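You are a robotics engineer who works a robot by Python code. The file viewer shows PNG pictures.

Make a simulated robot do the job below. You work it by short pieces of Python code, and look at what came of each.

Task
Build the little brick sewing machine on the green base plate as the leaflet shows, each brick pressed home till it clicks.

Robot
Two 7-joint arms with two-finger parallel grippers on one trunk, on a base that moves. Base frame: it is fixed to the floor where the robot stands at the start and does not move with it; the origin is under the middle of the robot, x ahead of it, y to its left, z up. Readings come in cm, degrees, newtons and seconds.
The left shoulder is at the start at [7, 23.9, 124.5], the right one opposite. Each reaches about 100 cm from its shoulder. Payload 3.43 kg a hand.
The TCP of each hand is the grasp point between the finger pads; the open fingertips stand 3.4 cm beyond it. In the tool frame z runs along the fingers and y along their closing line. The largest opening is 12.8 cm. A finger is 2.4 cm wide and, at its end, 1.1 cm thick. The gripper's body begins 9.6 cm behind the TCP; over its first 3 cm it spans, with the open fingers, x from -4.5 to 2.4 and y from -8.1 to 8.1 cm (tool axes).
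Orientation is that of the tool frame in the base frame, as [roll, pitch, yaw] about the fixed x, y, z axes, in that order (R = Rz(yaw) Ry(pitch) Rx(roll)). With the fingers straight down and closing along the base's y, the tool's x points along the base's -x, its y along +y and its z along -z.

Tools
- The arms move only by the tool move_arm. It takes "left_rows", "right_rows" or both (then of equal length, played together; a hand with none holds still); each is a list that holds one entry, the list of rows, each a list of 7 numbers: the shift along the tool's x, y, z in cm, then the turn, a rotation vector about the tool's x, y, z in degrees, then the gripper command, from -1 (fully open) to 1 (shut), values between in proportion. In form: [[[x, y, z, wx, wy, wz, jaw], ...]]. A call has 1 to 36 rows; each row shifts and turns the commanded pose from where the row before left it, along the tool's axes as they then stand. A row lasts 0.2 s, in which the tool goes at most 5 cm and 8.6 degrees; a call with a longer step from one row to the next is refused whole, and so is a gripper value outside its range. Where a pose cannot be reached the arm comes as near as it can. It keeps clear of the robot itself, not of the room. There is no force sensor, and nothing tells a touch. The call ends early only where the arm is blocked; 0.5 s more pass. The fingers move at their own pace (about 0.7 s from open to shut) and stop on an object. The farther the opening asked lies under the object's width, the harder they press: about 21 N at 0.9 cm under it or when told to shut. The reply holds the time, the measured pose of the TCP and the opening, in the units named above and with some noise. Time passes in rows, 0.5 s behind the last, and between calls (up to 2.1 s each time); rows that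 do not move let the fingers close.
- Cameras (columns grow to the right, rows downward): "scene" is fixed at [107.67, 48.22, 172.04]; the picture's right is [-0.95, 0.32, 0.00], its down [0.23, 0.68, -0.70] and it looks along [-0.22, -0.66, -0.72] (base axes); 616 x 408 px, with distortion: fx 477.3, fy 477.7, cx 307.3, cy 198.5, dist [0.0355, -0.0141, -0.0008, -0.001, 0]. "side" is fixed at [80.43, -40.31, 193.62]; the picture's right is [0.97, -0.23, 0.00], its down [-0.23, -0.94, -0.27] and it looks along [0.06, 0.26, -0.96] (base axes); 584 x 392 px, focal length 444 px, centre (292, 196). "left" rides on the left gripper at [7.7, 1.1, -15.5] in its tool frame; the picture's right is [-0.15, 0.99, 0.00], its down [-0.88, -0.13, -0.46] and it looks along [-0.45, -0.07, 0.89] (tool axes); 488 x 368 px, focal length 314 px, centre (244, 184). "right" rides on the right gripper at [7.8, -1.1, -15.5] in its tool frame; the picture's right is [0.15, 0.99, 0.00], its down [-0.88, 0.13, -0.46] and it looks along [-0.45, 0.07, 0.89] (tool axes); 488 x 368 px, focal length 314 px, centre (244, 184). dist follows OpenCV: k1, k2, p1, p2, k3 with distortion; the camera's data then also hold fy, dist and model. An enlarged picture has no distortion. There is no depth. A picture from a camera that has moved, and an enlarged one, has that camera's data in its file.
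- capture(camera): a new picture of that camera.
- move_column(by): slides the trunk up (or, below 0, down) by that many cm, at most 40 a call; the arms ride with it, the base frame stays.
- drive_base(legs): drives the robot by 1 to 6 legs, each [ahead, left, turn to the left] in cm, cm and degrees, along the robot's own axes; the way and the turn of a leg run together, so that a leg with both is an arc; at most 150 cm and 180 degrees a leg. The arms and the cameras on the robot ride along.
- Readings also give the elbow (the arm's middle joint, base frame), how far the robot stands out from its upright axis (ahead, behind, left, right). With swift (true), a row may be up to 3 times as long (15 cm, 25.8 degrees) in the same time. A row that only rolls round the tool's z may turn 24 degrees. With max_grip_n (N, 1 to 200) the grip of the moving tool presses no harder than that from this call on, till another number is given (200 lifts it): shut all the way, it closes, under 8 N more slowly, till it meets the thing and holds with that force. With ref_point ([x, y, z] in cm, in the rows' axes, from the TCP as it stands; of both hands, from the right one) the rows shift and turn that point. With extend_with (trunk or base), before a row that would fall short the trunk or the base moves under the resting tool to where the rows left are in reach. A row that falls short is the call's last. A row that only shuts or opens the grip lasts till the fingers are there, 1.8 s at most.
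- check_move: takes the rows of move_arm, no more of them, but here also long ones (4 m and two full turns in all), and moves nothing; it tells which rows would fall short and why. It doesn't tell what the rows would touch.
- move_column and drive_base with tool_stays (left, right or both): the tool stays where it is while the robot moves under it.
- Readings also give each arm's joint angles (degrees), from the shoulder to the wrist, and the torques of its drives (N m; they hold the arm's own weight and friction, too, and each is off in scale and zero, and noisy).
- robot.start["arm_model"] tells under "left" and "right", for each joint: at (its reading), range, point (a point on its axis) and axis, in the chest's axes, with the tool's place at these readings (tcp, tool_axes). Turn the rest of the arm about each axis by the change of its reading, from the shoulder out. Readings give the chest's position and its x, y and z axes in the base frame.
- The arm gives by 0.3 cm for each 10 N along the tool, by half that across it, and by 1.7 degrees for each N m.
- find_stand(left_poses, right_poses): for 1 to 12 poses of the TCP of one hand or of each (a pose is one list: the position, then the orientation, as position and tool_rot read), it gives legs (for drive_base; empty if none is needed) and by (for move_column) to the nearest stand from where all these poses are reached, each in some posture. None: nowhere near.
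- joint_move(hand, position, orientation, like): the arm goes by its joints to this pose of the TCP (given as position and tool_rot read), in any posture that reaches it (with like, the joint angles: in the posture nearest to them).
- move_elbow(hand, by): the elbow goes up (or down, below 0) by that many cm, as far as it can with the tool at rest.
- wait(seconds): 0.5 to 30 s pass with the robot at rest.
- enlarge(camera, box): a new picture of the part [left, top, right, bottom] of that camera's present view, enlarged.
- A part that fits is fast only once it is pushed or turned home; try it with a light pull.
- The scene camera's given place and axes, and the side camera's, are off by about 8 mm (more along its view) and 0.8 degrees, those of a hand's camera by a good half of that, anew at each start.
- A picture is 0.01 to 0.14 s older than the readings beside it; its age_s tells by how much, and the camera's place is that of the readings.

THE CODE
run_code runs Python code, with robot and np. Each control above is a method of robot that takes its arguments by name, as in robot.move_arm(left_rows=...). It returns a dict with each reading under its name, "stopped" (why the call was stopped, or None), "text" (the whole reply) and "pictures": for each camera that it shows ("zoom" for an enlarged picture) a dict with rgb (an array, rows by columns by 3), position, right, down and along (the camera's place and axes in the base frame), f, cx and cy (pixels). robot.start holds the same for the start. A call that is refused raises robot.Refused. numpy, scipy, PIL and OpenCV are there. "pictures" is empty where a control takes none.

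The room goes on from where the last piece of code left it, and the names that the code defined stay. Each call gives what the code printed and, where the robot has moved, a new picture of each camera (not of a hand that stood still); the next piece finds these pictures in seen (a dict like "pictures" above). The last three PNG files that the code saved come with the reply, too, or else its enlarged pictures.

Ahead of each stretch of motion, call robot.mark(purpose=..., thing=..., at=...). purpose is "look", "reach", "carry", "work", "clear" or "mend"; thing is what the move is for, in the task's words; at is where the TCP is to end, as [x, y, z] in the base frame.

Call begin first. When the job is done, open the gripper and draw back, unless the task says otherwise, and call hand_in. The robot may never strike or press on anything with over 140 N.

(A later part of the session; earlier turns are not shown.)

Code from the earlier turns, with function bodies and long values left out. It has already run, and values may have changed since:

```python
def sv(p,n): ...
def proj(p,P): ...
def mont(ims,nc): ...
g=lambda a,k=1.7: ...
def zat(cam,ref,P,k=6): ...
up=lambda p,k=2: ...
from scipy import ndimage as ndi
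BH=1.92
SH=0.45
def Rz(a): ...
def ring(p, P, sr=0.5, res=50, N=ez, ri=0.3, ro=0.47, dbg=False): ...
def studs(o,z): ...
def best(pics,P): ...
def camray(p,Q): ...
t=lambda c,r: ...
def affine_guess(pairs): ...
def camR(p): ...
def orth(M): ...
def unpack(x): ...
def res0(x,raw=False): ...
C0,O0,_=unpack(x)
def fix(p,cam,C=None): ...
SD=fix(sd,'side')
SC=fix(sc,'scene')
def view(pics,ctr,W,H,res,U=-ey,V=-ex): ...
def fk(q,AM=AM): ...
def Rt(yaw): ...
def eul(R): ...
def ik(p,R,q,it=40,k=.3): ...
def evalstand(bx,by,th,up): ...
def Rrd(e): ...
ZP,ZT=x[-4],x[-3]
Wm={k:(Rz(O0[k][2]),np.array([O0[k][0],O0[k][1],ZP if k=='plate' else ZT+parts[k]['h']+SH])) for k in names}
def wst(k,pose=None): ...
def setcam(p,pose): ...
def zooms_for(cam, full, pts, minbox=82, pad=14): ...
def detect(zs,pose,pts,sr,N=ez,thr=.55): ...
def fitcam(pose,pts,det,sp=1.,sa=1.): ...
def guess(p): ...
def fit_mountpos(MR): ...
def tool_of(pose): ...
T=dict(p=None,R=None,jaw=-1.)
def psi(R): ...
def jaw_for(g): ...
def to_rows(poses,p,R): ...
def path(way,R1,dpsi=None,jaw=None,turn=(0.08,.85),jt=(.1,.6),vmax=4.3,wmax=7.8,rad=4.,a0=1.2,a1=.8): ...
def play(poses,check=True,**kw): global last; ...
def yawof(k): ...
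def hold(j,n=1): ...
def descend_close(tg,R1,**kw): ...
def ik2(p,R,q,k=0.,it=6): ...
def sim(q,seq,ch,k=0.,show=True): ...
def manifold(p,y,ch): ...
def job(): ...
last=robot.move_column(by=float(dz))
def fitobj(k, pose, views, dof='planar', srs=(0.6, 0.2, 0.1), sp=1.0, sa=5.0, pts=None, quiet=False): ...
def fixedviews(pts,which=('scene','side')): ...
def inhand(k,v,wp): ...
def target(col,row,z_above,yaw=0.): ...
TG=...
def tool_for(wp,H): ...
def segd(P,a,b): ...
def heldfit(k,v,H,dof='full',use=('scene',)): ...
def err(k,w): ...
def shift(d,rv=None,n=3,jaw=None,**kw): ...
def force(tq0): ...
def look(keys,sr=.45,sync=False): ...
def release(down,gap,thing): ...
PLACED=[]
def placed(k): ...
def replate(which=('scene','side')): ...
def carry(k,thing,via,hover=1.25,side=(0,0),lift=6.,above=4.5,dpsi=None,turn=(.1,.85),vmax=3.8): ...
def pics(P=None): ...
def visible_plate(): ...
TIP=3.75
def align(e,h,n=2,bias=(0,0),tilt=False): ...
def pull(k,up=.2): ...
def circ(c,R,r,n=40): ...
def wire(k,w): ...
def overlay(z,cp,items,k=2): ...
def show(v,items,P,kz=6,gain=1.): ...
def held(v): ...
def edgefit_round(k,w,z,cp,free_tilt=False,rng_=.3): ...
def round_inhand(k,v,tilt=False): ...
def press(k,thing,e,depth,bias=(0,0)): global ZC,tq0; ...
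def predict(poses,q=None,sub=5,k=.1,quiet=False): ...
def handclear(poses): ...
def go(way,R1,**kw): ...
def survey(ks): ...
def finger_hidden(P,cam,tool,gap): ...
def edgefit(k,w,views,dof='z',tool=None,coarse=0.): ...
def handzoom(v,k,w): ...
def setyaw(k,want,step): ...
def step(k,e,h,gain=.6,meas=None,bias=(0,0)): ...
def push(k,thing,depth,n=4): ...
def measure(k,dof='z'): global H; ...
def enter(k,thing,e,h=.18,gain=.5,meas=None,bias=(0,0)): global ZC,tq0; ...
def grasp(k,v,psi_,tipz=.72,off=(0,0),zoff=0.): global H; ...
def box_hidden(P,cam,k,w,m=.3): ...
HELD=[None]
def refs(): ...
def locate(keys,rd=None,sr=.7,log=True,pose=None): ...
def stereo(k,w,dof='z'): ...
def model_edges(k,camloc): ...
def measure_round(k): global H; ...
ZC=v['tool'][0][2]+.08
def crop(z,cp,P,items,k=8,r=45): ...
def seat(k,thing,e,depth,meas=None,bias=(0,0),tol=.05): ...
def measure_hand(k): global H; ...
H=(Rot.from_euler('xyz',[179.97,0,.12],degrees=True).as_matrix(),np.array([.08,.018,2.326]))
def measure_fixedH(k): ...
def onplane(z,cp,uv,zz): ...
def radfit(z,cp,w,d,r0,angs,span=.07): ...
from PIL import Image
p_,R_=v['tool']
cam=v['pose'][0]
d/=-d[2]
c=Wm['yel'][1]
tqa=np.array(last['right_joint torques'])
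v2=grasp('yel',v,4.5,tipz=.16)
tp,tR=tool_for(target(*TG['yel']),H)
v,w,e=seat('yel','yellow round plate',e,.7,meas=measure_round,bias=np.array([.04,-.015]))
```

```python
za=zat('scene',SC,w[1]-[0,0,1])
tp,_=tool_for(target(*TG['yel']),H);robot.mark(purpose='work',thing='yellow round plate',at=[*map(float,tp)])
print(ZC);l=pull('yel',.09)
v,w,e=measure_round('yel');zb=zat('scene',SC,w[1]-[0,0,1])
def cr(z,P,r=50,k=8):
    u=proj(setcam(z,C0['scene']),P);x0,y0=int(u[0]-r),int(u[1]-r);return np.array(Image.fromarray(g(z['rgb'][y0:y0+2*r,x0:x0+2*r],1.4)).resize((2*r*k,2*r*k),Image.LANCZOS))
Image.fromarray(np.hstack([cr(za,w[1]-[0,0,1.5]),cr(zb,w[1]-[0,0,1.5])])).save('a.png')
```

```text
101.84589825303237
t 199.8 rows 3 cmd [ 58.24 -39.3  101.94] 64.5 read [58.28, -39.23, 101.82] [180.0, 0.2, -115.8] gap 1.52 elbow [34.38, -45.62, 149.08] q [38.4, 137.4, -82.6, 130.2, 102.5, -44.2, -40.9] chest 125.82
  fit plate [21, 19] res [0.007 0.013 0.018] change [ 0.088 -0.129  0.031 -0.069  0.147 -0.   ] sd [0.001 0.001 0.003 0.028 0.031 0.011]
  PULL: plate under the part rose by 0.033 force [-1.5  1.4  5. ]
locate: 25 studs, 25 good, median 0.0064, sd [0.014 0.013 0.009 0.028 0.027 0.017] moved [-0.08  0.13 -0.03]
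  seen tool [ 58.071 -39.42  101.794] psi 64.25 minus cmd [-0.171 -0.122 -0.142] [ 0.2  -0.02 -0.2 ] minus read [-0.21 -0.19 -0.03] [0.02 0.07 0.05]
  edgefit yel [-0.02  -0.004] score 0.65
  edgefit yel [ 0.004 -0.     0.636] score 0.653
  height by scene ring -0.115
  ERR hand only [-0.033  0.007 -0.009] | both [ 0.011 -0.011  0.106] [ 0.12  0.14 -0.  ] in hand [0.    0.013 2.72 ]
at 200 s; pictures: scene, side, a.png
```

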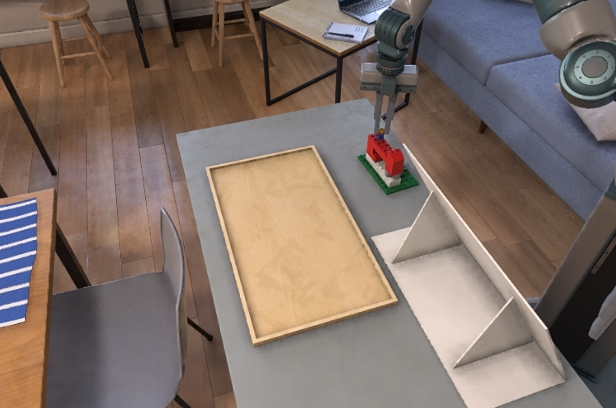

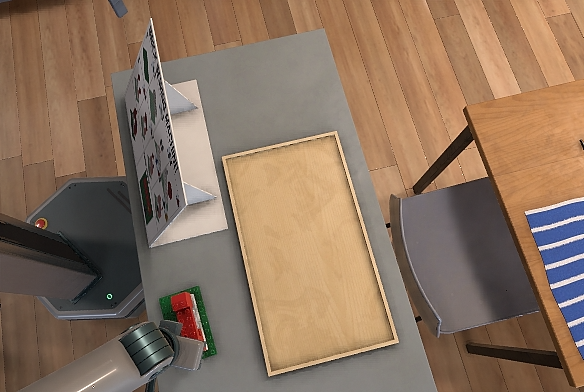

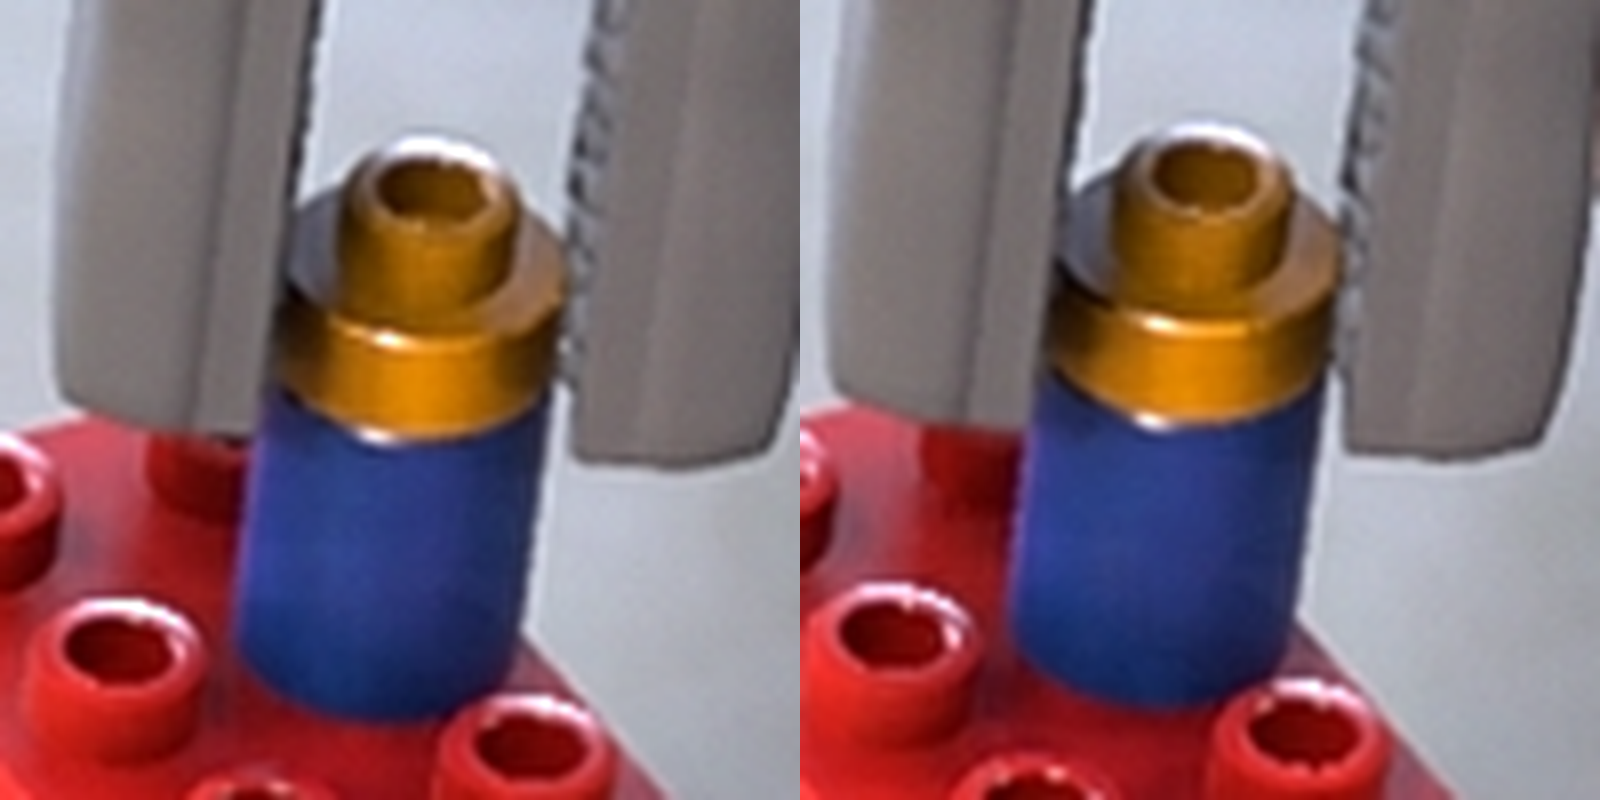

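```python
Wsave={k:Wm[k] for k in Wm}
S=np.vstack([visible_plate()]);vw=fixedviews(S);R,o=Wm['plate'];loc=(S-o)@R
Wm['plate']=fitobj('plate',Wm['plate'],vw,'full',srs=(.45,.2,.1),pts=loc)
for k in PLACED: Wm[k]=target(*TG[k])
for _ in range(2): v,w,e=measure_round('yel')
Wm.update(Wsave)
```

```text
fit plate [21, 19] res [0.007 0.013 0.018] change [ 0.088 -0.129  0.031 -0.069  0.147 -0.   ] sd [0.001 0.001 0.003 0.028 0.031 0.011]
locate: 24 studs, 23 good, median 0.0071, sd [0.015 0.015 0.008 0.033 0.029 0.018] moved [0.07 0.04 0.02]
  seen tool [ 58.193 -39.535 101.823] psi 64.24 minus cmd [-0.05  -0.236 -0.113] [ 0.14  0.13 -0.22] minus read [-0.09 -0.3   0.  ] [-0.04  0.21  0.04]
  edgefit yel [-0.002  0.001] score 0.648
  edgefit yel [ 0.002 -0.     0.388] score 0.65
  height by scene ring 0.063
  ERR hand only [ 0.011 -0.01   0.102] | both [-0.013  0.     0.039] [ 0.12  0.15 -0.  ] in hand [-0.028  0.016  2.783]
locate: 24 studs, 23 good, median 0.0070, sd [0.015 0.015 0.008 0.033 0.029 0.018] moved [0.07 0.03 0.02]
  seen tool [ 58.192 -39.535 101.824] psi 64.24 minus cmd [-0.051 -0.237 -0.112] [ 0.14  0.13 -0.22] minus read [-0.09 -0.31  0.  ] [-0.04  0.21  0.04]
  edgefit yel [ 0. -0.] score 0.656
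  edgefit yel [0.003 0.    0.465] score 0.657
  height by scene ring 0.002
  ERR hand only [-0.013 -0.001  0.04 ] | both [-0.014 -0.     0.038] [ 0.12  0.16 -0.  ] in hand [-0.029  0.017  2.786]
at 200 s; pictures: 1914_zoom.png, 1915_zoom.png, 1916_zoom.png
```

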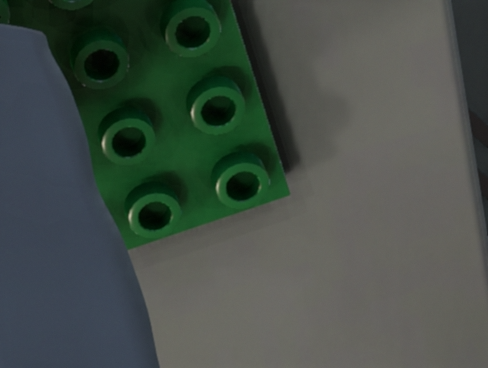

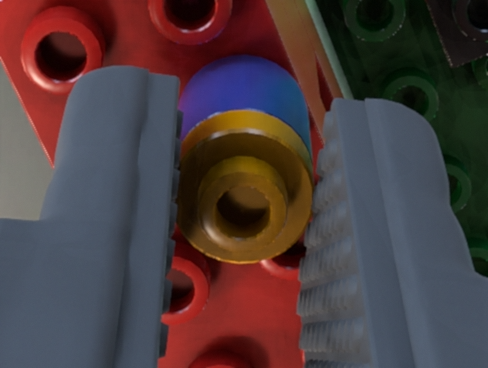

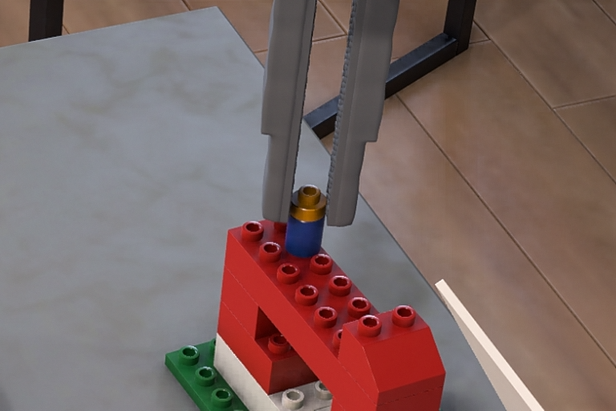

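```python
Wsave={k:Wm[k] for k in Wm}
Wm['plate']=fitobj('plate',Wm['plate'],vw,'full',srs=(.45,.2,.1),pts=loc)
for k in PLACED: Wm[k]=target(*TG[k])
Wm['yel']=target(*TG['yel'])
v=look(refs())
for k in ['yel','r8','rs','bs']:
    P=wst(k);zh=zooms_for('right',setcam(v['full'],v['pose']),P);zs=[zat('scene',SC,P.mean(0))]
    dh={i:r for i,r,q in detect(zh,v['pose'],P,.12)};ds={i:r for i,r,q in detect(zs,C0['scene'],P,.12)}
    for i in ds:
        b=C0['scene'][1]@np.r_[ds[i],1];bb=C0['scene'][0]+b*((P[i]-C0['scene'][0])@b)/(b@b)-P[i];up_=C0['scene'][1][:,1]
        s=f'{k} {i} scene up {-bb@up_/.70:.3f} right {bb@C0["scene"][1][:,0]:.3f}'
        if i in dh:
            a=v['pose'][1]@np.r_[dh[i],1];t=np.linalg.lstsq(np.c_[a,-b],C0['scene'][0]-v['pose'][0],rcond=None)[0]
            X=(v['pose'][0]+a*t[0]+C0['scene'][0]+b*t[1])/2;s+=f' tri {((X-P[i])@Wm["plate"][0]).round(3)}'
        print(s)
Wm.update(Wsave)
```

```text
fit plate [21, 19] res [0.007 0.013 0.018] change [ 0.088 -0.129  0.031 -0.069  0.147 -0.   ] sd [0.001 0.001 0.003 0.028 0.031 0.011]
locate: 24 studs, 23 good, median 0.0070, sd [0.015 0.015 0.008 0.033 0.029 0.018] moved [0.08 0.04 0.02]
  seen tool [ 58.193 -39.535 101.823] psi 64.24 minus cmd [-0.05  -0.236 -0.113] [ 0.14  0.13 -0.22] minus read [-0.09 -0.3   0.  ] [-0.04  0.22  0.04]
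yel 0 scene up 0.038 right -0.008
r8 0 scene up 0.016 right -0.010 tri [0.004 0.001 0.01 ]
r8 2 scene up 0.005 right -0.002
r8 4 scene up -0.014 right -0.009
r8 5 scene up -0.002 right 0.005
r8 6 scene up 0.001 right -0.000 tri [0.    0.001 0.001]
r8 7 scene up 0.008 right 0.003
r8 8 scene up 0.017 right -0.005 tri [0.009 0.003 0.01 ]
r8 9 scene up 0.014 right -0.002
rs 0 scene up 0.034 right -0.016
rs 1 scene up 0.037 right -0.019
at 200 s; pictures: 1934_zoom.png, 1935_zoom.png, 1936_zoom.png
```

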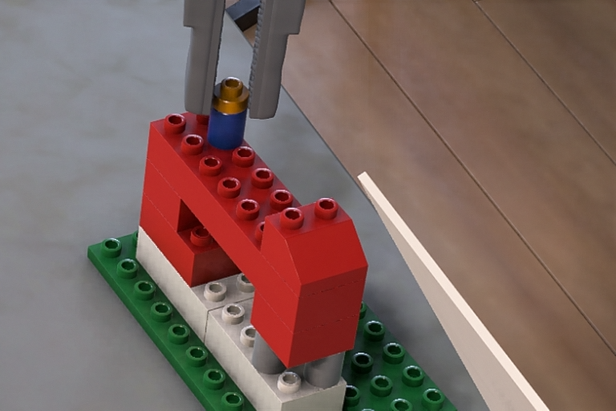

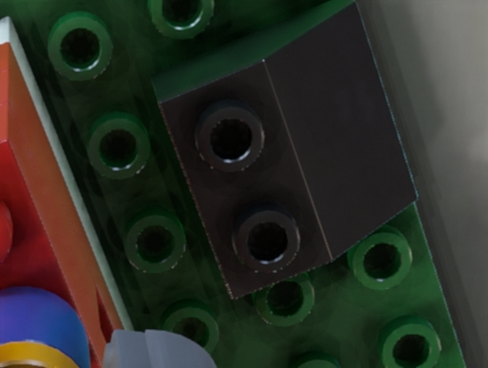

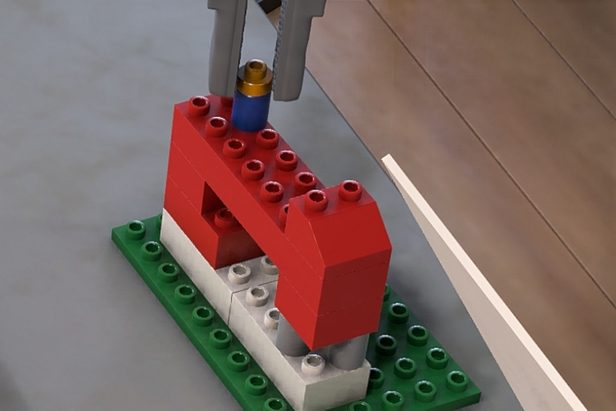

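```python
ZC=101.85-.05
push('yel','yellow round plate',.9,n=3);replate()
for _ in range(2): v,w,e=measure_round('yel')
def sceneup(ks):
    for k in ks:
        P=wst(k,target(*TG[k]));ds={i:r for i,r,q in detect([zat('scene',SC,P.mean(0))],C0['scene'],P,.12)};o_=[]
        for i in ds:
            b=C0['scene'][1]@np.r_[ds[i],1];bb=C0['scene'][0]+b*((P[i]-C0['scene'][0])@b)/(b@b)-P[i];o_.append((i,round(-bb@C0['scene'][1][:,1]/.7,3),round(bb@C0['scene'][1][:,0],3)))
        print(k,[tuple(map(float,x)) for x in o_])
sceneup(['yel','r8','rs'])
zc=zat('scene',SC,w[1]-[0,0,1]);Image.fromarray(np.hstack([cr(zb,w[1]-[0,0,1.5]),cr(zc,w[1]-[0,0,1.5])])).save('a.png')
```

```text
t 200.7 rows 3 cmd [ 58.24 -39.3  100.9 ] 64.5 read [58.21, -39.12, 101.62] [-179.8, 0.1, -115.8] gap 1.52 elbow [34.88, -45.99, 149.03] q [38.3, 137.0, -83.1, 130.2, 101.8, -43.7, -40.4] chest 125.99
  force [ -1.    1.6 -17. ]
  fit plate [21, 19] res [0.007 0.015 0.021] change [ 0.031 -0.119 -0.084] sd [0.001 0.001 0.01 ]
locate: 26 studs, 25 good, median 0.0073, sd [0.014 0.012 0.008 0.027 0.025 0.018] moved [-0.01 -0.06 -0.01]
  seen tool [ 58.089 -39.516 101.602] psi 64.21 minus cmd [-0.154 -0.217  0.702] [-0.02 -0.18 -0.24] minus read [-0.12 -0.4  -0.02] [-0.02  0.04  0.01]
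  edgefit yel [-0.062  0.004] score 0.638
  edgefit yel [ 0.008 -0.004  1.006] score 0.646
  height by scene ring -0.187
  ERR hand only [-0.087  0.029 -0.152] | both [-0.015 -0.001  0.035] [ 0.26 -0.08 -0.  ] in hand [-0.014  0.011  2.599]
locate: 26 studs, 25 good, median 0.0074, sd [0.014 0.012 0.008 0.027 0.025 0.018] moved [-0.01 -0.06 -0.01]
  seen tool [ 58.089 -39.516 101.602] psi 64.21 minus cmd [-0.154 -0.218  0.702] [-0.02 -0.18 -0.24] minus read [-0.12 -0.4  -0.02] [-0.02  0.04  0.01]
  edgefit yel [-0.004 -0.003] score 0.65
  edgefit yel [ 0.004 -0.002  0.612] score 0.653
  height by scene ring 0.005
  ERR hand only [-0.019 -0.002  0.035] | both [-0.021 -0.002  0.03 ] [ 0.27 -0.08 -0.  ] in hand [-0.019  0.015  2.603]
yel [(0.0, 0.035, -0.009)]
r8 [(0.0, 0.017, -0.016), (2.0, 0.008, -0.004), (4.0, -0.018, -0.015), (5.0, 0.002, 0.002), (6.0, -0.007, -0.005), (7.0, 0.013, -0.003), (8.0, 0.014, -0.011), (9.0, 0.009, -0.007)]
rs [(0.0, 0.029, -0.024), (1.0, 0.031, -0.017)]
at 201 s; pictures: scene, side, a.png
```

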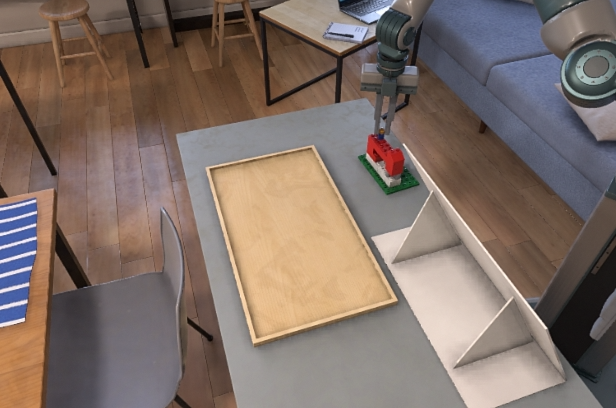

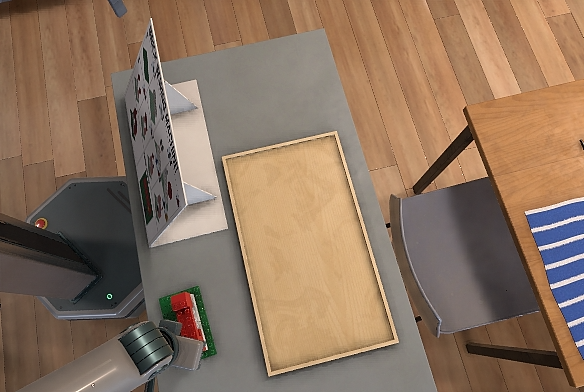

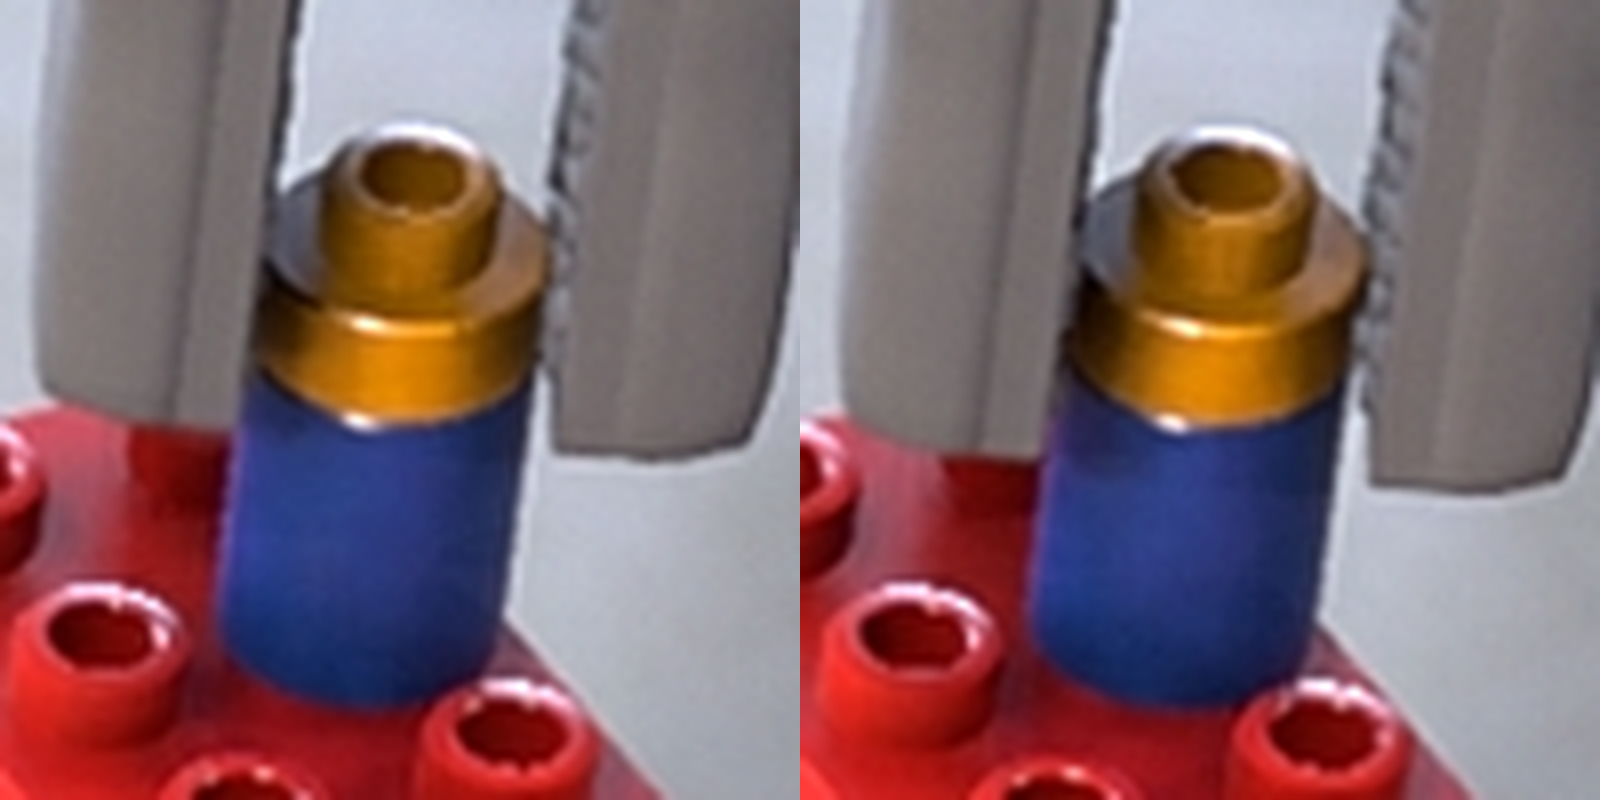

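```python
wt=target(*TG['yel']);cs=C0['scene'][0];f_=cs-wt[1];f_[2]=0;f_/=np.linalg.norm(f_);s_=np.cross([0,0,1],f_)
res=[]
for rep in range(6):
    z=zat('scene',SC,wt[1]-[0,0,1]+np.random.uniform(-.5,.5,3));q=setcam(z,C0['scene']);im=z['rgb'].astype(float).min(2)
    hs=np.arange(-.25,.25,.005);o_=[]
    for d in (SH,SH+.64):
        ang=np.radians(np.arange(-35,15,1.5));G=np.array([[wt[1]+.745*(np.cos(a)*f_+np.sin(a)*s_)+[0,0,h-d] for a in ang] for h in hs]);u=proj(q,G.reshape(-1,3))
        I=ndi.map_coordinates(im,[u[:,1]-.5,u[:,0]-.5],order=3).reshape(len(hs),-1);Wt=np.clip(I-.6*I.max(),0,None)
        o_+= [(Wt.sum(1)@hs)/Wt.sum(),np.degrees((Wt.sum(0)@ang)/Wt.sum()),I.max()]
    res.append(o_)
res=np.array(res);print(res.round(3));print('gap',(res[:,0]-res[:,3]).round(3))
```

```text
[[ -0.005  -9.982 164.729  -0.002  -9.087 150.032]
 [  0.005  -9.029 140.859   0.011  -8.697 167.183]
 [  0.003  -9.66  140.248   0.011  -9.65  163.134]
 [  0.003  -9.743 140.204   0.011  -9.631 163.449]
 [  0.004 -10.085 178.442   0.007  -8.228 170.975]
 [  0.005  -8.954 141.957   0.011  -8.795 165.494]]
gap [-0.003 -0.006 -0.008 -0.008 -0.003 -0.006]
at 201 s; pictures: 1974_zoom.png, 1975_zoom.png, 1976_zoom.png
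```

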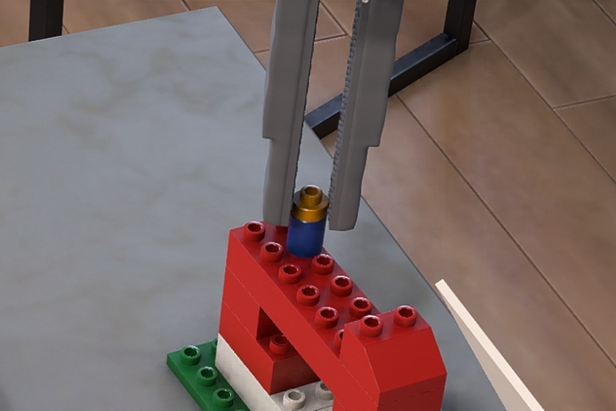

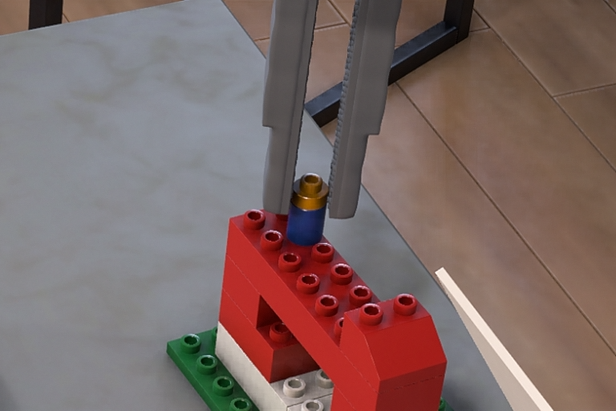

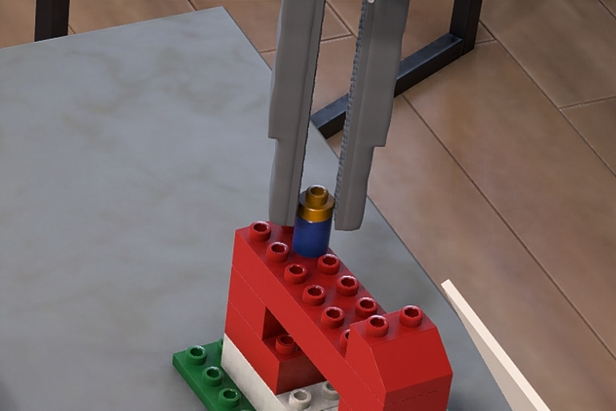

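```python
end=np.array([50.,-46.,114.])
robot.mark(purpose='clear',thing='yellow round plate',at=[*map(float,end)])
ps=shift([0,0,.55],n=1);play(ps+[(ps[-1][0],ps[-1][1],jaw_for(4.))])
placed('yel');HELD[0]=None
go([T['p']+[0,0,8],end],T['R'],rad=[4.],jaw=-1.,jt=(.25,1.))
replate();survey(PLACED[6:]);sceneup(['yel','r8','rs'])
c=target(4.5,2.5,4.5)[1]
za=zat('scene',SC,c,5);zb=zat('side',SD,c,4)
sv(mont([up(g(za['rgb'],1.2),2),up(g(zb['rgb'],1.3),2)],2),'a.png')
```

```text
t 201.9 rows 2 cmd [ 58.24 -39.3  101.45] 64.5 read [58.29, -39.05, 101.5] [179.8, 0.0, -115.8] gap 4.03 elbow [35.29, -45.52, 149.02] q [38.0, 136.8, -82.7, 130.2, 102.1, -44.1, -40.3] chest 125.85
predict: rows 9 err 0.0 max step 20 clear arm/hand [22.6 14.1] q end [  88.  147.  -69.  125.  103. -105.  -51.] elbow [ 18. -50. 128.] margin [ 82.   0.  65.  14.  49.  10. 120.]
  hand clearance 16.6
t 204.3 rows 9 cmd [ 50. -46. 114.] 64.5 read [50.11, -45.93, 113.91] [-179.9, 0.4, -115.5] gap 12.78 elbow [17.59, -50.13, 127.49] q [89.5, 147.1, -69.0, 125.2, 102.8, -106.1, -51.0] chest 125.89
  fit plate [21, 31] res [0.008 0.019 0.112] change [-0.004  0.001 -0.025] sd [0.001 0.001 0.008]
  survey r2b [0, 0] [0. 0. 0.] [0. 0. 0.]
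  survey r8 [8, 11] [-0.01   0.024  0.02 ] [ 0.    0.   -0.03]
  survey blue [0, 1] [-0.071 -0.169  0.041] [0. 0. 0.]
  survey rs [2, 2] [0.002 0.034 0.031] [0.   0.   0.21]
  survey bs [0, 2] [0.009 0.047 0.187] [0.  0.  0.2]
  survey yel [1, 1] [-0.049 -0.017  0.044] [0. 0. 0.]
yel [(0.0, 0.013, 0.041)]
r8 [(0.0, 0.015, -0.018), (2.0, 0.004, -0.003), (4.0, -0.011, -0.017), (5.0, 0.003, -0.004), (6.0, -0.001, -0.009), (7.0, 0.014, -0.01), (8.0, 0.016, -0.015), (9.0, 0.013, -0.014)]
rs [(0.0, 0.018, -0.029), (1.0, 0.029, -0.027)]
at 204 s; pictures: scene, right, side
```

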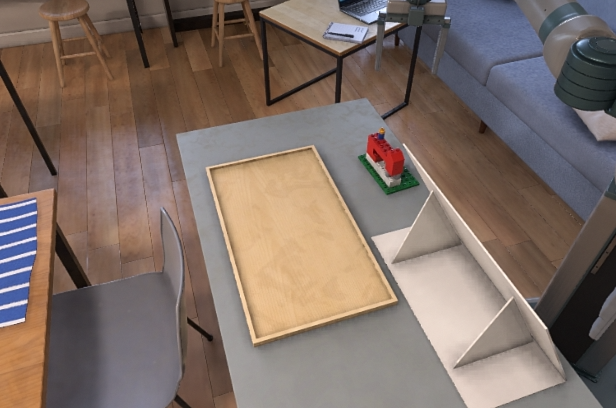

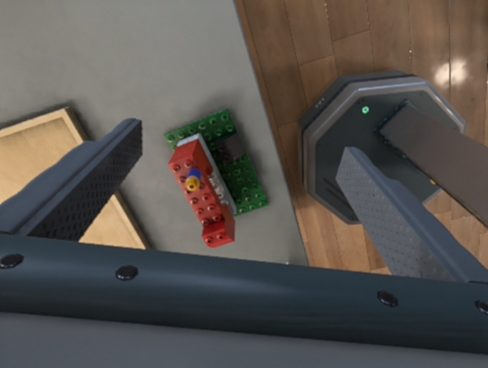

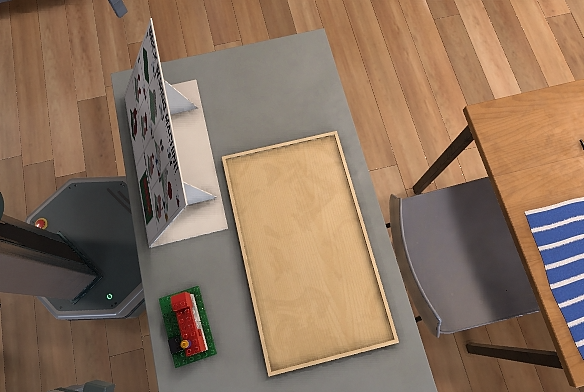

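```python
c=target(4.5,2.5,4.5)[1]
za=zat('scene',SC,c,5);zb=zat('side',SD,c,4)
def big(a,k): return np.array(Image.fromarray(np.asarray(a,np.uint8)).resize((int(a.shape[1]*k),int(a.shape[0]*k)),Image.LANCZOS))
A=big(g(za['rgb'],1.2),1.6);B=big(g(zb['rgb'],1.3),1.6);h=min(len(A),len(B));Image.fromarray(np.hstack([A[:h],B[:h]])).save('whole.png')
v=look(refs());wt=target(*TG['yel']);wb=target(*TG['blue'])
zh=zat('right',setcam(v['full'],v['pose']),wt[1]-[0,0,1.5]);zs=zat('scene',SC,wt[1]-[0,0,1]);zd=zat('side',SD,wt[1]-[0,0,1])
it=[('yel',wt),('blue',wb)]
ims=[crop(zh,v['pose'],wt[1]-[0,0,1.5],it,k=4,r=90),crop(zs,C0['scene'],wt[1]-[0,0,1.5],it),crop(zd,C0['side'],wt[1]-[0,0,1.5],it)]
Image.fromarray(np.hstack([np.asarray(i) for i in ims])).save('spool.png')
P=wt[1][None];rays=[]
for z,cp in ((zh,v['pose']),(zs,C0['scene']),(zd,C0['side'])):
    d=detect([z],cp,P,.15)
    if d:
        b=cp[1]@np.r_[d[0][1],1];rays.append((cp[0],b/np.linalg.norm(b)));X=cp[0]+b*(P[0][2]-cp[0][2])/b[2];print('at nominal z',((X-P[0])@Wm['plate'][0]).round(3))
Aa=sum(np.eye(3)-np.outer(b,b) for o,b in rays);X=np.linalg.solve(Aa,sum((np.eye(3)-np.outer(b,b))@o for o,b in rays));print(((X-P[0])@Wm['plate'][0]).round(3))
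P=wst('bs');print(detect(zooms_for('right',setcam(v['full'],v['pose']),P),v['pose'],P,.15))
w=fitobj('bs',Wm['bs'],[(zooms_for('right',setcam(v['full'],v['pose']),P),v['pose'])]+fixedviews(P),'z',srs=(.2,.1));print(err('bs',w))
```

```text
locate: 39 studs, 38 good, median 0.0084, sd [0.017 0.016 0.012 0.023 0.023 0.015] moved [-0.09  0.   -0.02]
  seen tool [ 49.933 -46.243 113.901] psi 64.38 minus cmd [-0.067 -0.243 -0.099] [ 0.38 -0.25 -0.07] minus read [-0.18 -0.31 -0.01] [ 0.07  0.01 -0.12]
at nominal z [-0.05  -0.045  0.   ]
at nominal z [-0.004 -0.046  0.   ]
at nominal z [-0.053 -0.028  0.   ]
[-0.043 -0.034  0.018]
[(0, array([-0.05292229, -0.08053717]), 0.6932582855224609), (1, array([-0.06844673, -0.11367234]), 0.7237523198127747)]
  fit bs [2, 0, 2] res [0.003 0.002 0.002 0.004] change [-0.005  0.    -0.017  0.184] sd [0.003 0.004 0.009 0.184]
(array([-0.   , -0.005, -0.017]), array([0.  , 0.  , 0.18]))
at 204 s; pictures: whole.png
```

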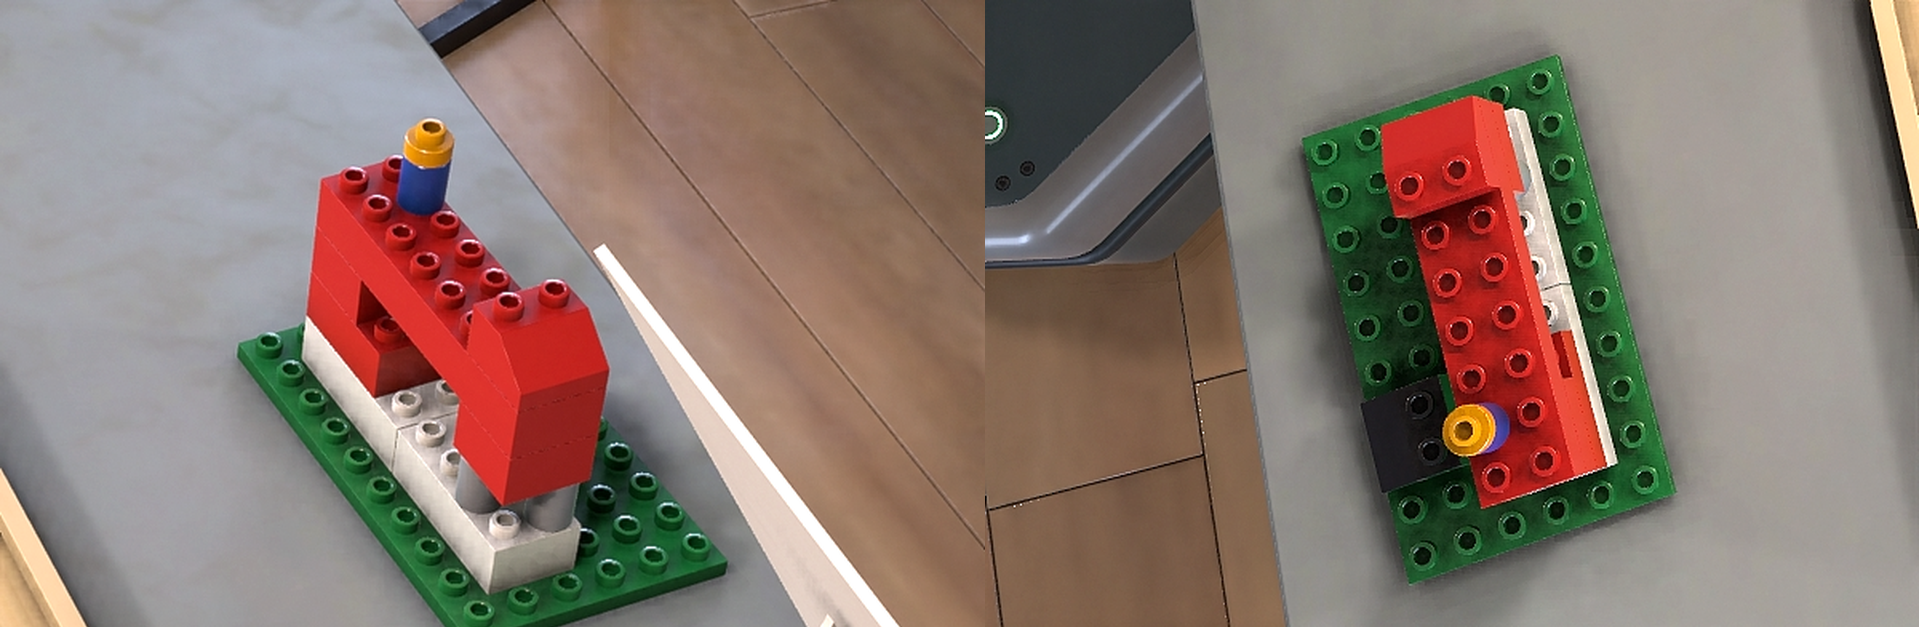

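```python
R,o=Wm['plate']
pl=fitobj('plate',Wm['plate'],fixedviews(loc@R.T+o),'full',srs=(.45,.2,.1),pts=loc)
pl=fitobj('plate',Wm['plate'],fixedviews(loc@R.T+o,('scene','side')),'full',srs=(.2,.1),pts=loc)
def glints(n=4):
    wt=target(*TG['yel']);cs=C0['scene'][0];f_=cs-wt[1];f_[2]=0;f_/=np.linalg.norm(f_);s_=np.cross([0,0,1],f_);res=[]
    for rep in range(n):
        z=zat('scene',SC,wt[1]-[0,0,1]+np.random.uniform(-.5,.5,3));q=setcam(z,C0['scene']);im=z['rgb'].astype(float).min(2)
        hs=np.arange(-.25,.25,.005);o_=[]
        for d in (SH,SH+.64):
            ang=np.radians(np.arange(-35,15,1.5));G=np.array([[wt[1]+.745*(np.cos(a)*f_+np.sin(a)*s_)+[0,0,h-d] for a in ang] for h in hs]);u=proj(q,G.reshape(-1,3))
            I=ndi.map_coordinates(im,[u[:,1]-.5,u[:,0]-.5],order=3).reshape(len(hs),-1);Wt=np.clip(I-.6*I.max(),0,None)
            o_+= [(Wt.sum(1)@hs)/Wt.sum(),np.degrees((Wt.sum(0)@ang)/Wt.sum()),I.max()]
        res.append(o_)
    print(np.array(res).round(3))
glints()
# side silhouettes of the spool in the scene picture, against the nominal axis
z=zat('scene',SC,wt[1]-[0,0,1]);q=setcam(z,C0['scene']);im=np.log(z['rgb'].astype(float)+15)
for d in np.arange(.55,3.0,.2):
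    o_=[]
    for sg in(1,-1):
        rs_=np.arange(.6,.92,.004);u=proj(q,wt[1]-[0,0,d]+sg*rs_[:,None]*s_)
        pr=np.array([ndi.map_coordinates(im[...,c],[u[:,1]-.5,u[:,0]-.5],order=3) for c in range(3)]);gr=ndi.gaussian_filter1d(np.linalg.norm(np.gradient(pr,axis=1),axis=0),5);o_.append(rs_[gr.argmax()])
    print(round(d,2),np.round(o_,3),'centre',round((o_[0]-o_[1])/2,3))
ims=[crop(zh,v['pose'],wt[1]-[0,0,1.5],it,k=4,r=80),crop(zs,C0['scene'],wt[1]-[0,0,1.5],it,r=40),crop(zd,C0['side'],wt[1]-[0,0,1.5],it,r=40)]
Image.fromarray(np.hstack([np.asarray(i) for i in ims])).save('spool2.png')
```

```text
fit plate [21, 30] res [0.007 0.014 0.016] change [ 0.004  0.001  0.016 -0.11   0.176  0.009] sd [0.001 0.001 0.002 0.028 0.029 0.01 ]
  fit plate [21, 30] res [0.007 0.013 0.016] change [ 0.004  0.001  0.016 -0.108  0.174  0.009] sd [0.001 0.001 0.003 0.028 0.029 0.01 ]
[[  0.026  -8.557 168.951   0.027  -8.202 170.829]
 [  0.04   -6.702 130.573   0.044  -7.223 185.822]
 [  0.04   -6.842 131.723   0.046  -7.984 165.678]
 [  0.032  -8.173 149.224   0.037  -7.885 177.256]]
0.55 [0.828 0.644] centre 0.092
0.75 [0.8   0.684] centre 0.058
0.95 [0.796 0.676] centre 0.06
1.15 [0.82  0.632] centre 0.094
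1.35 [0.796 0.6  ] centre 0.098
1.55 [0.792 0.78 ] centre 0.006
1.75 [0.788 0.776] centre 0.006
1.95 [0.784 0.78 ] centre 0.002
2.15 [0.784 0.784] centre 0.0
2.35 [0.776 0.792] centre -0.008
2.55 [0.764 0.792] centre -0.014
2.75 [0.764 0.804] centre -0.02
2.95 [0.896 0.788] centre 0.054
at 204 s; pictures: spool2.png
```

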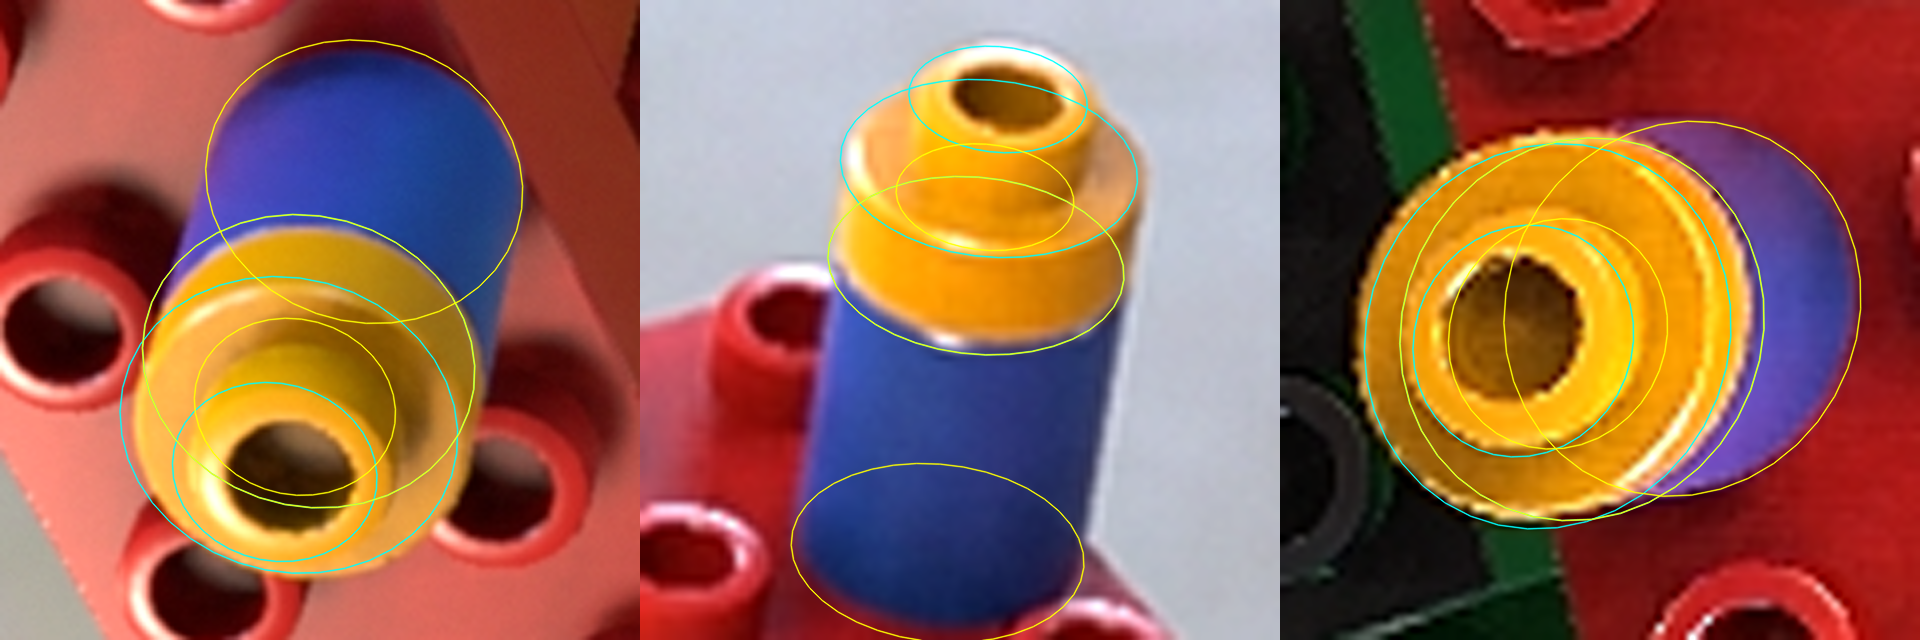

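```python
wt=target(*TG['yel']);Rp=Wm['plate'][0];lean=Rp@[-.043,-.034,0]
cont=wt[1]+lean+[0,0,.02+3.78];b_=np.array([-.19,-.14,-.03])
robot.mark(purpose='mend',thing='yellow round plate and blue round brick',at=[*map(float,cont)])
hv=cont-b_+[0,0,.35]
go([hv+[0,0,7],hv],T['R'],rad=[3.5],jaw=1.,jt=(0.,.5),a1=.5)
tq0=np.array(last['right_joint torques'])
v=look(refs());print('tips over the stud',v['tool'][0]-cont)
zs=zat('scene',SC,wt[1]-[0,0,.5]);Image.fromarray(cr(zs,wt[1]-[0,0,.8],r=60,k=7)).save('hover.png')
```

```text
predict: rows 10 err 0.0 max step 4 clear arm/hand [23.  14.2] q end [ 89. 134. -88. 130.  91. -90. -36.] elbow [ 27. -53. 127.] margin [ 81.   1.  59.  14.  62.  10. 122.]
  hand clearance 16.8
t 206.9 rows 10 cmd [ 58.24 -39.33 103.15] 64.5 read [58.18, -39.13, 103.04] [179.7, 0.1, -115.7] gap 0.04 elbow [26.74, -52.39, 125.18] q [91.0, 134.8, -88.2, 130.2, 91.3, -92.2, -35.7] chest 125.71
locate: 28 studs, 25 good, median 0.0064, sd [0.013 0.01  0.01  0.022 0.025 0.018] moved [ 0.   -0.04 -0.04]
  seen tool [ 58.07  -39.482 103.006] psi 64.34 minus cmd [-0.172 -0.149 -0.142] [ 0.29  0.25 -0.12] minus read [-0.11 -0.35 -0.03] [0.07 0.02 0.04]
tips over the stud [ 0.01805069 -0.0088759   0.238196  ]
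at 207 s; pictures: scene, right, side, hover.png
```

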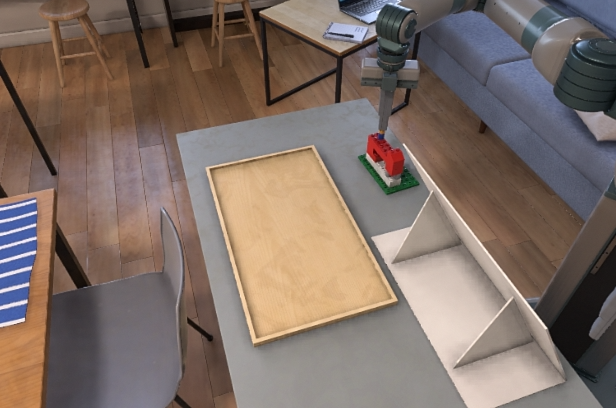

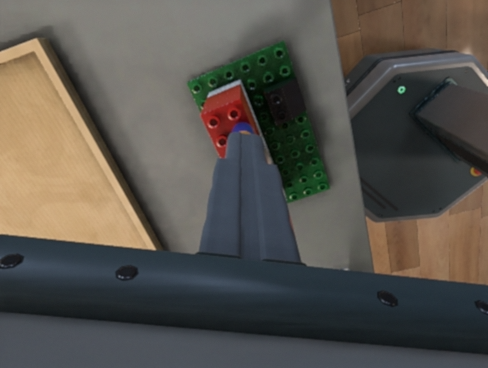

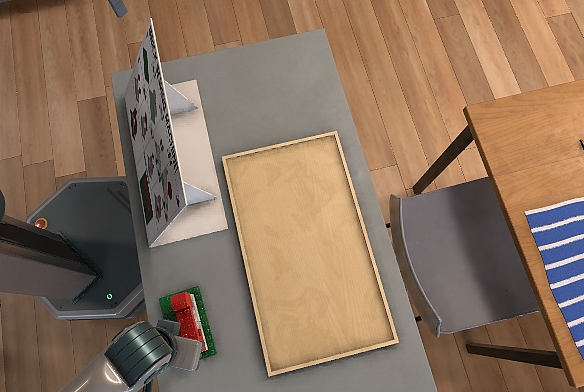

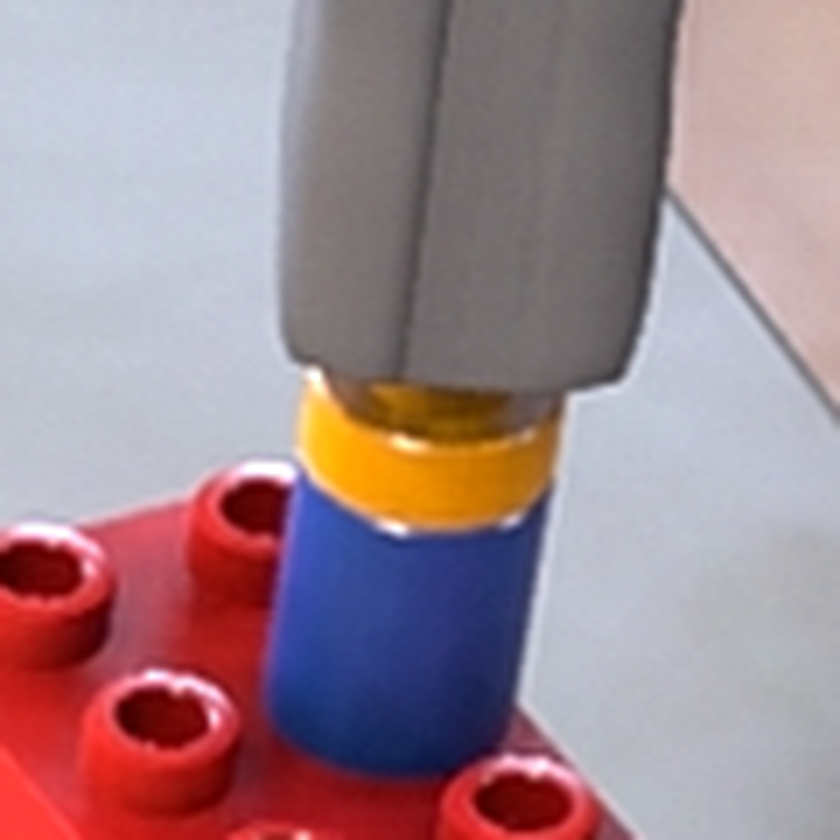

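```python
def silh():
    wt=target(*TG['yel']);z=zat('scene',SC,wt[1]-[0,0,1]);q=setcam(z,C0['scene']);im=np.log(z['rgb'].astype(float)+15);out=[]
    for d in np.arange(1.55,2.8,.2):
        o_=[]
        for sg in(1,-1):
            rs_=np.arange(.7,.88,.004);u=proj(q,wt[1]-[0,0,d]+sg*rs_[:,None]*s_)
            pr=np.array([ndi.map_coordinates(im[...,c],[u[:,1]-.5,u[:,0]-.5],order=3) for c in range(3)]);gr=ndi.gaussian_filter1d(np.linalg.norm(np.gradient(pr,axis=1),axis=0),5);o_.append(rs_[gr.argmax()])
        out.append((o_[0]-o_[1])/2)
    print('blue centre line, top to bottom',np.round(out,3))
silh();glints(2)
robot.mark(purpose='work',thing='yellow round plate and blue round brick',at=[*map(float,wt[1]+[0,0,3.78])])
p0=T['p'].copy();R0=T['R']
play([(p0+[0,0,-.3],R0,1.),(p0+[0,0,-.62]-lean*.7,R0,1.),(p0+[0,0,-.95]-lean,R0,1.),(p0+[0,0,-1.2]-lean,R0,1.)]);print(force(tq0))
replate();v=look(refs());print('tool minus upright contact',v['tool'][0]-(target(*TG['yel'])[1]+[0,0,3.78]));silh();glints(2)
zs2=zat('scene',SC,wt[1]-[0,0,.5]);Image.fromarray(np.hstack([cr(zs,wt[1]-[0,0,.8],r=60,k=7),cr(zs2,wt[1]-[0,0,.8],r=60,k=7)])).save('press.png')
```

```text
blue centre line, top to bottom [ 0.008  0.006  0.002  0.    -0.006 -0.012 -0.018]
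[[  0.036  -7.751 176.57    0.033  -7.505 165.22 ]
 [  0.024  -7.938 151.587   0.028  -8.021 171.326]]
t 208.1 rows 4 cmd [ 58.28 -39.37 101.95] 64.5 read [58.27, -39.29, 102.61] [-179.9, 0.2, -115.6] gap 0.04 elbow [26.92, -52.37, 125.68] q [90.9, 134.6, -89.2, 129.9, 90.4, -91.3, -35.9] chest 125.86
[  0.8   1.4 -20.6]
  fit plate [21, 19] res [0.007 0.015 0.022] change [0.003 0.001 0.015] sd [0.001 0.001 0.01 ]
locate: 27 studs, 26 good, median 0.0070, sd [0.015 0.013 0.011 0.029 0.027 0.02 ] moved [0.02 0.14 0.02]
  seen tool [ 58.153 -39.495 102.619] psi 64.35 minus cmd [-0.126 -0.122  0.671] [ 0.09 -0.02 -0.11] minus read [-0.12 -0.2   0.01] [-0.04  0.15 -0.05]
tool minus upright contact [ 0.05980549  0.01741967 -0.12850366]
blue centre line, top to bottom [-0.024 -0.022 -0.018 -0.018 -0.024 -0.02  -0.022]
[[  0.161  -8.668  86.528  -0.    -10.468 191.065]
 [  0.155  -9.027  83.384  -0.012 -10.394 175.171]]
at 208 s; pictures: scene, right, side, press.png
```

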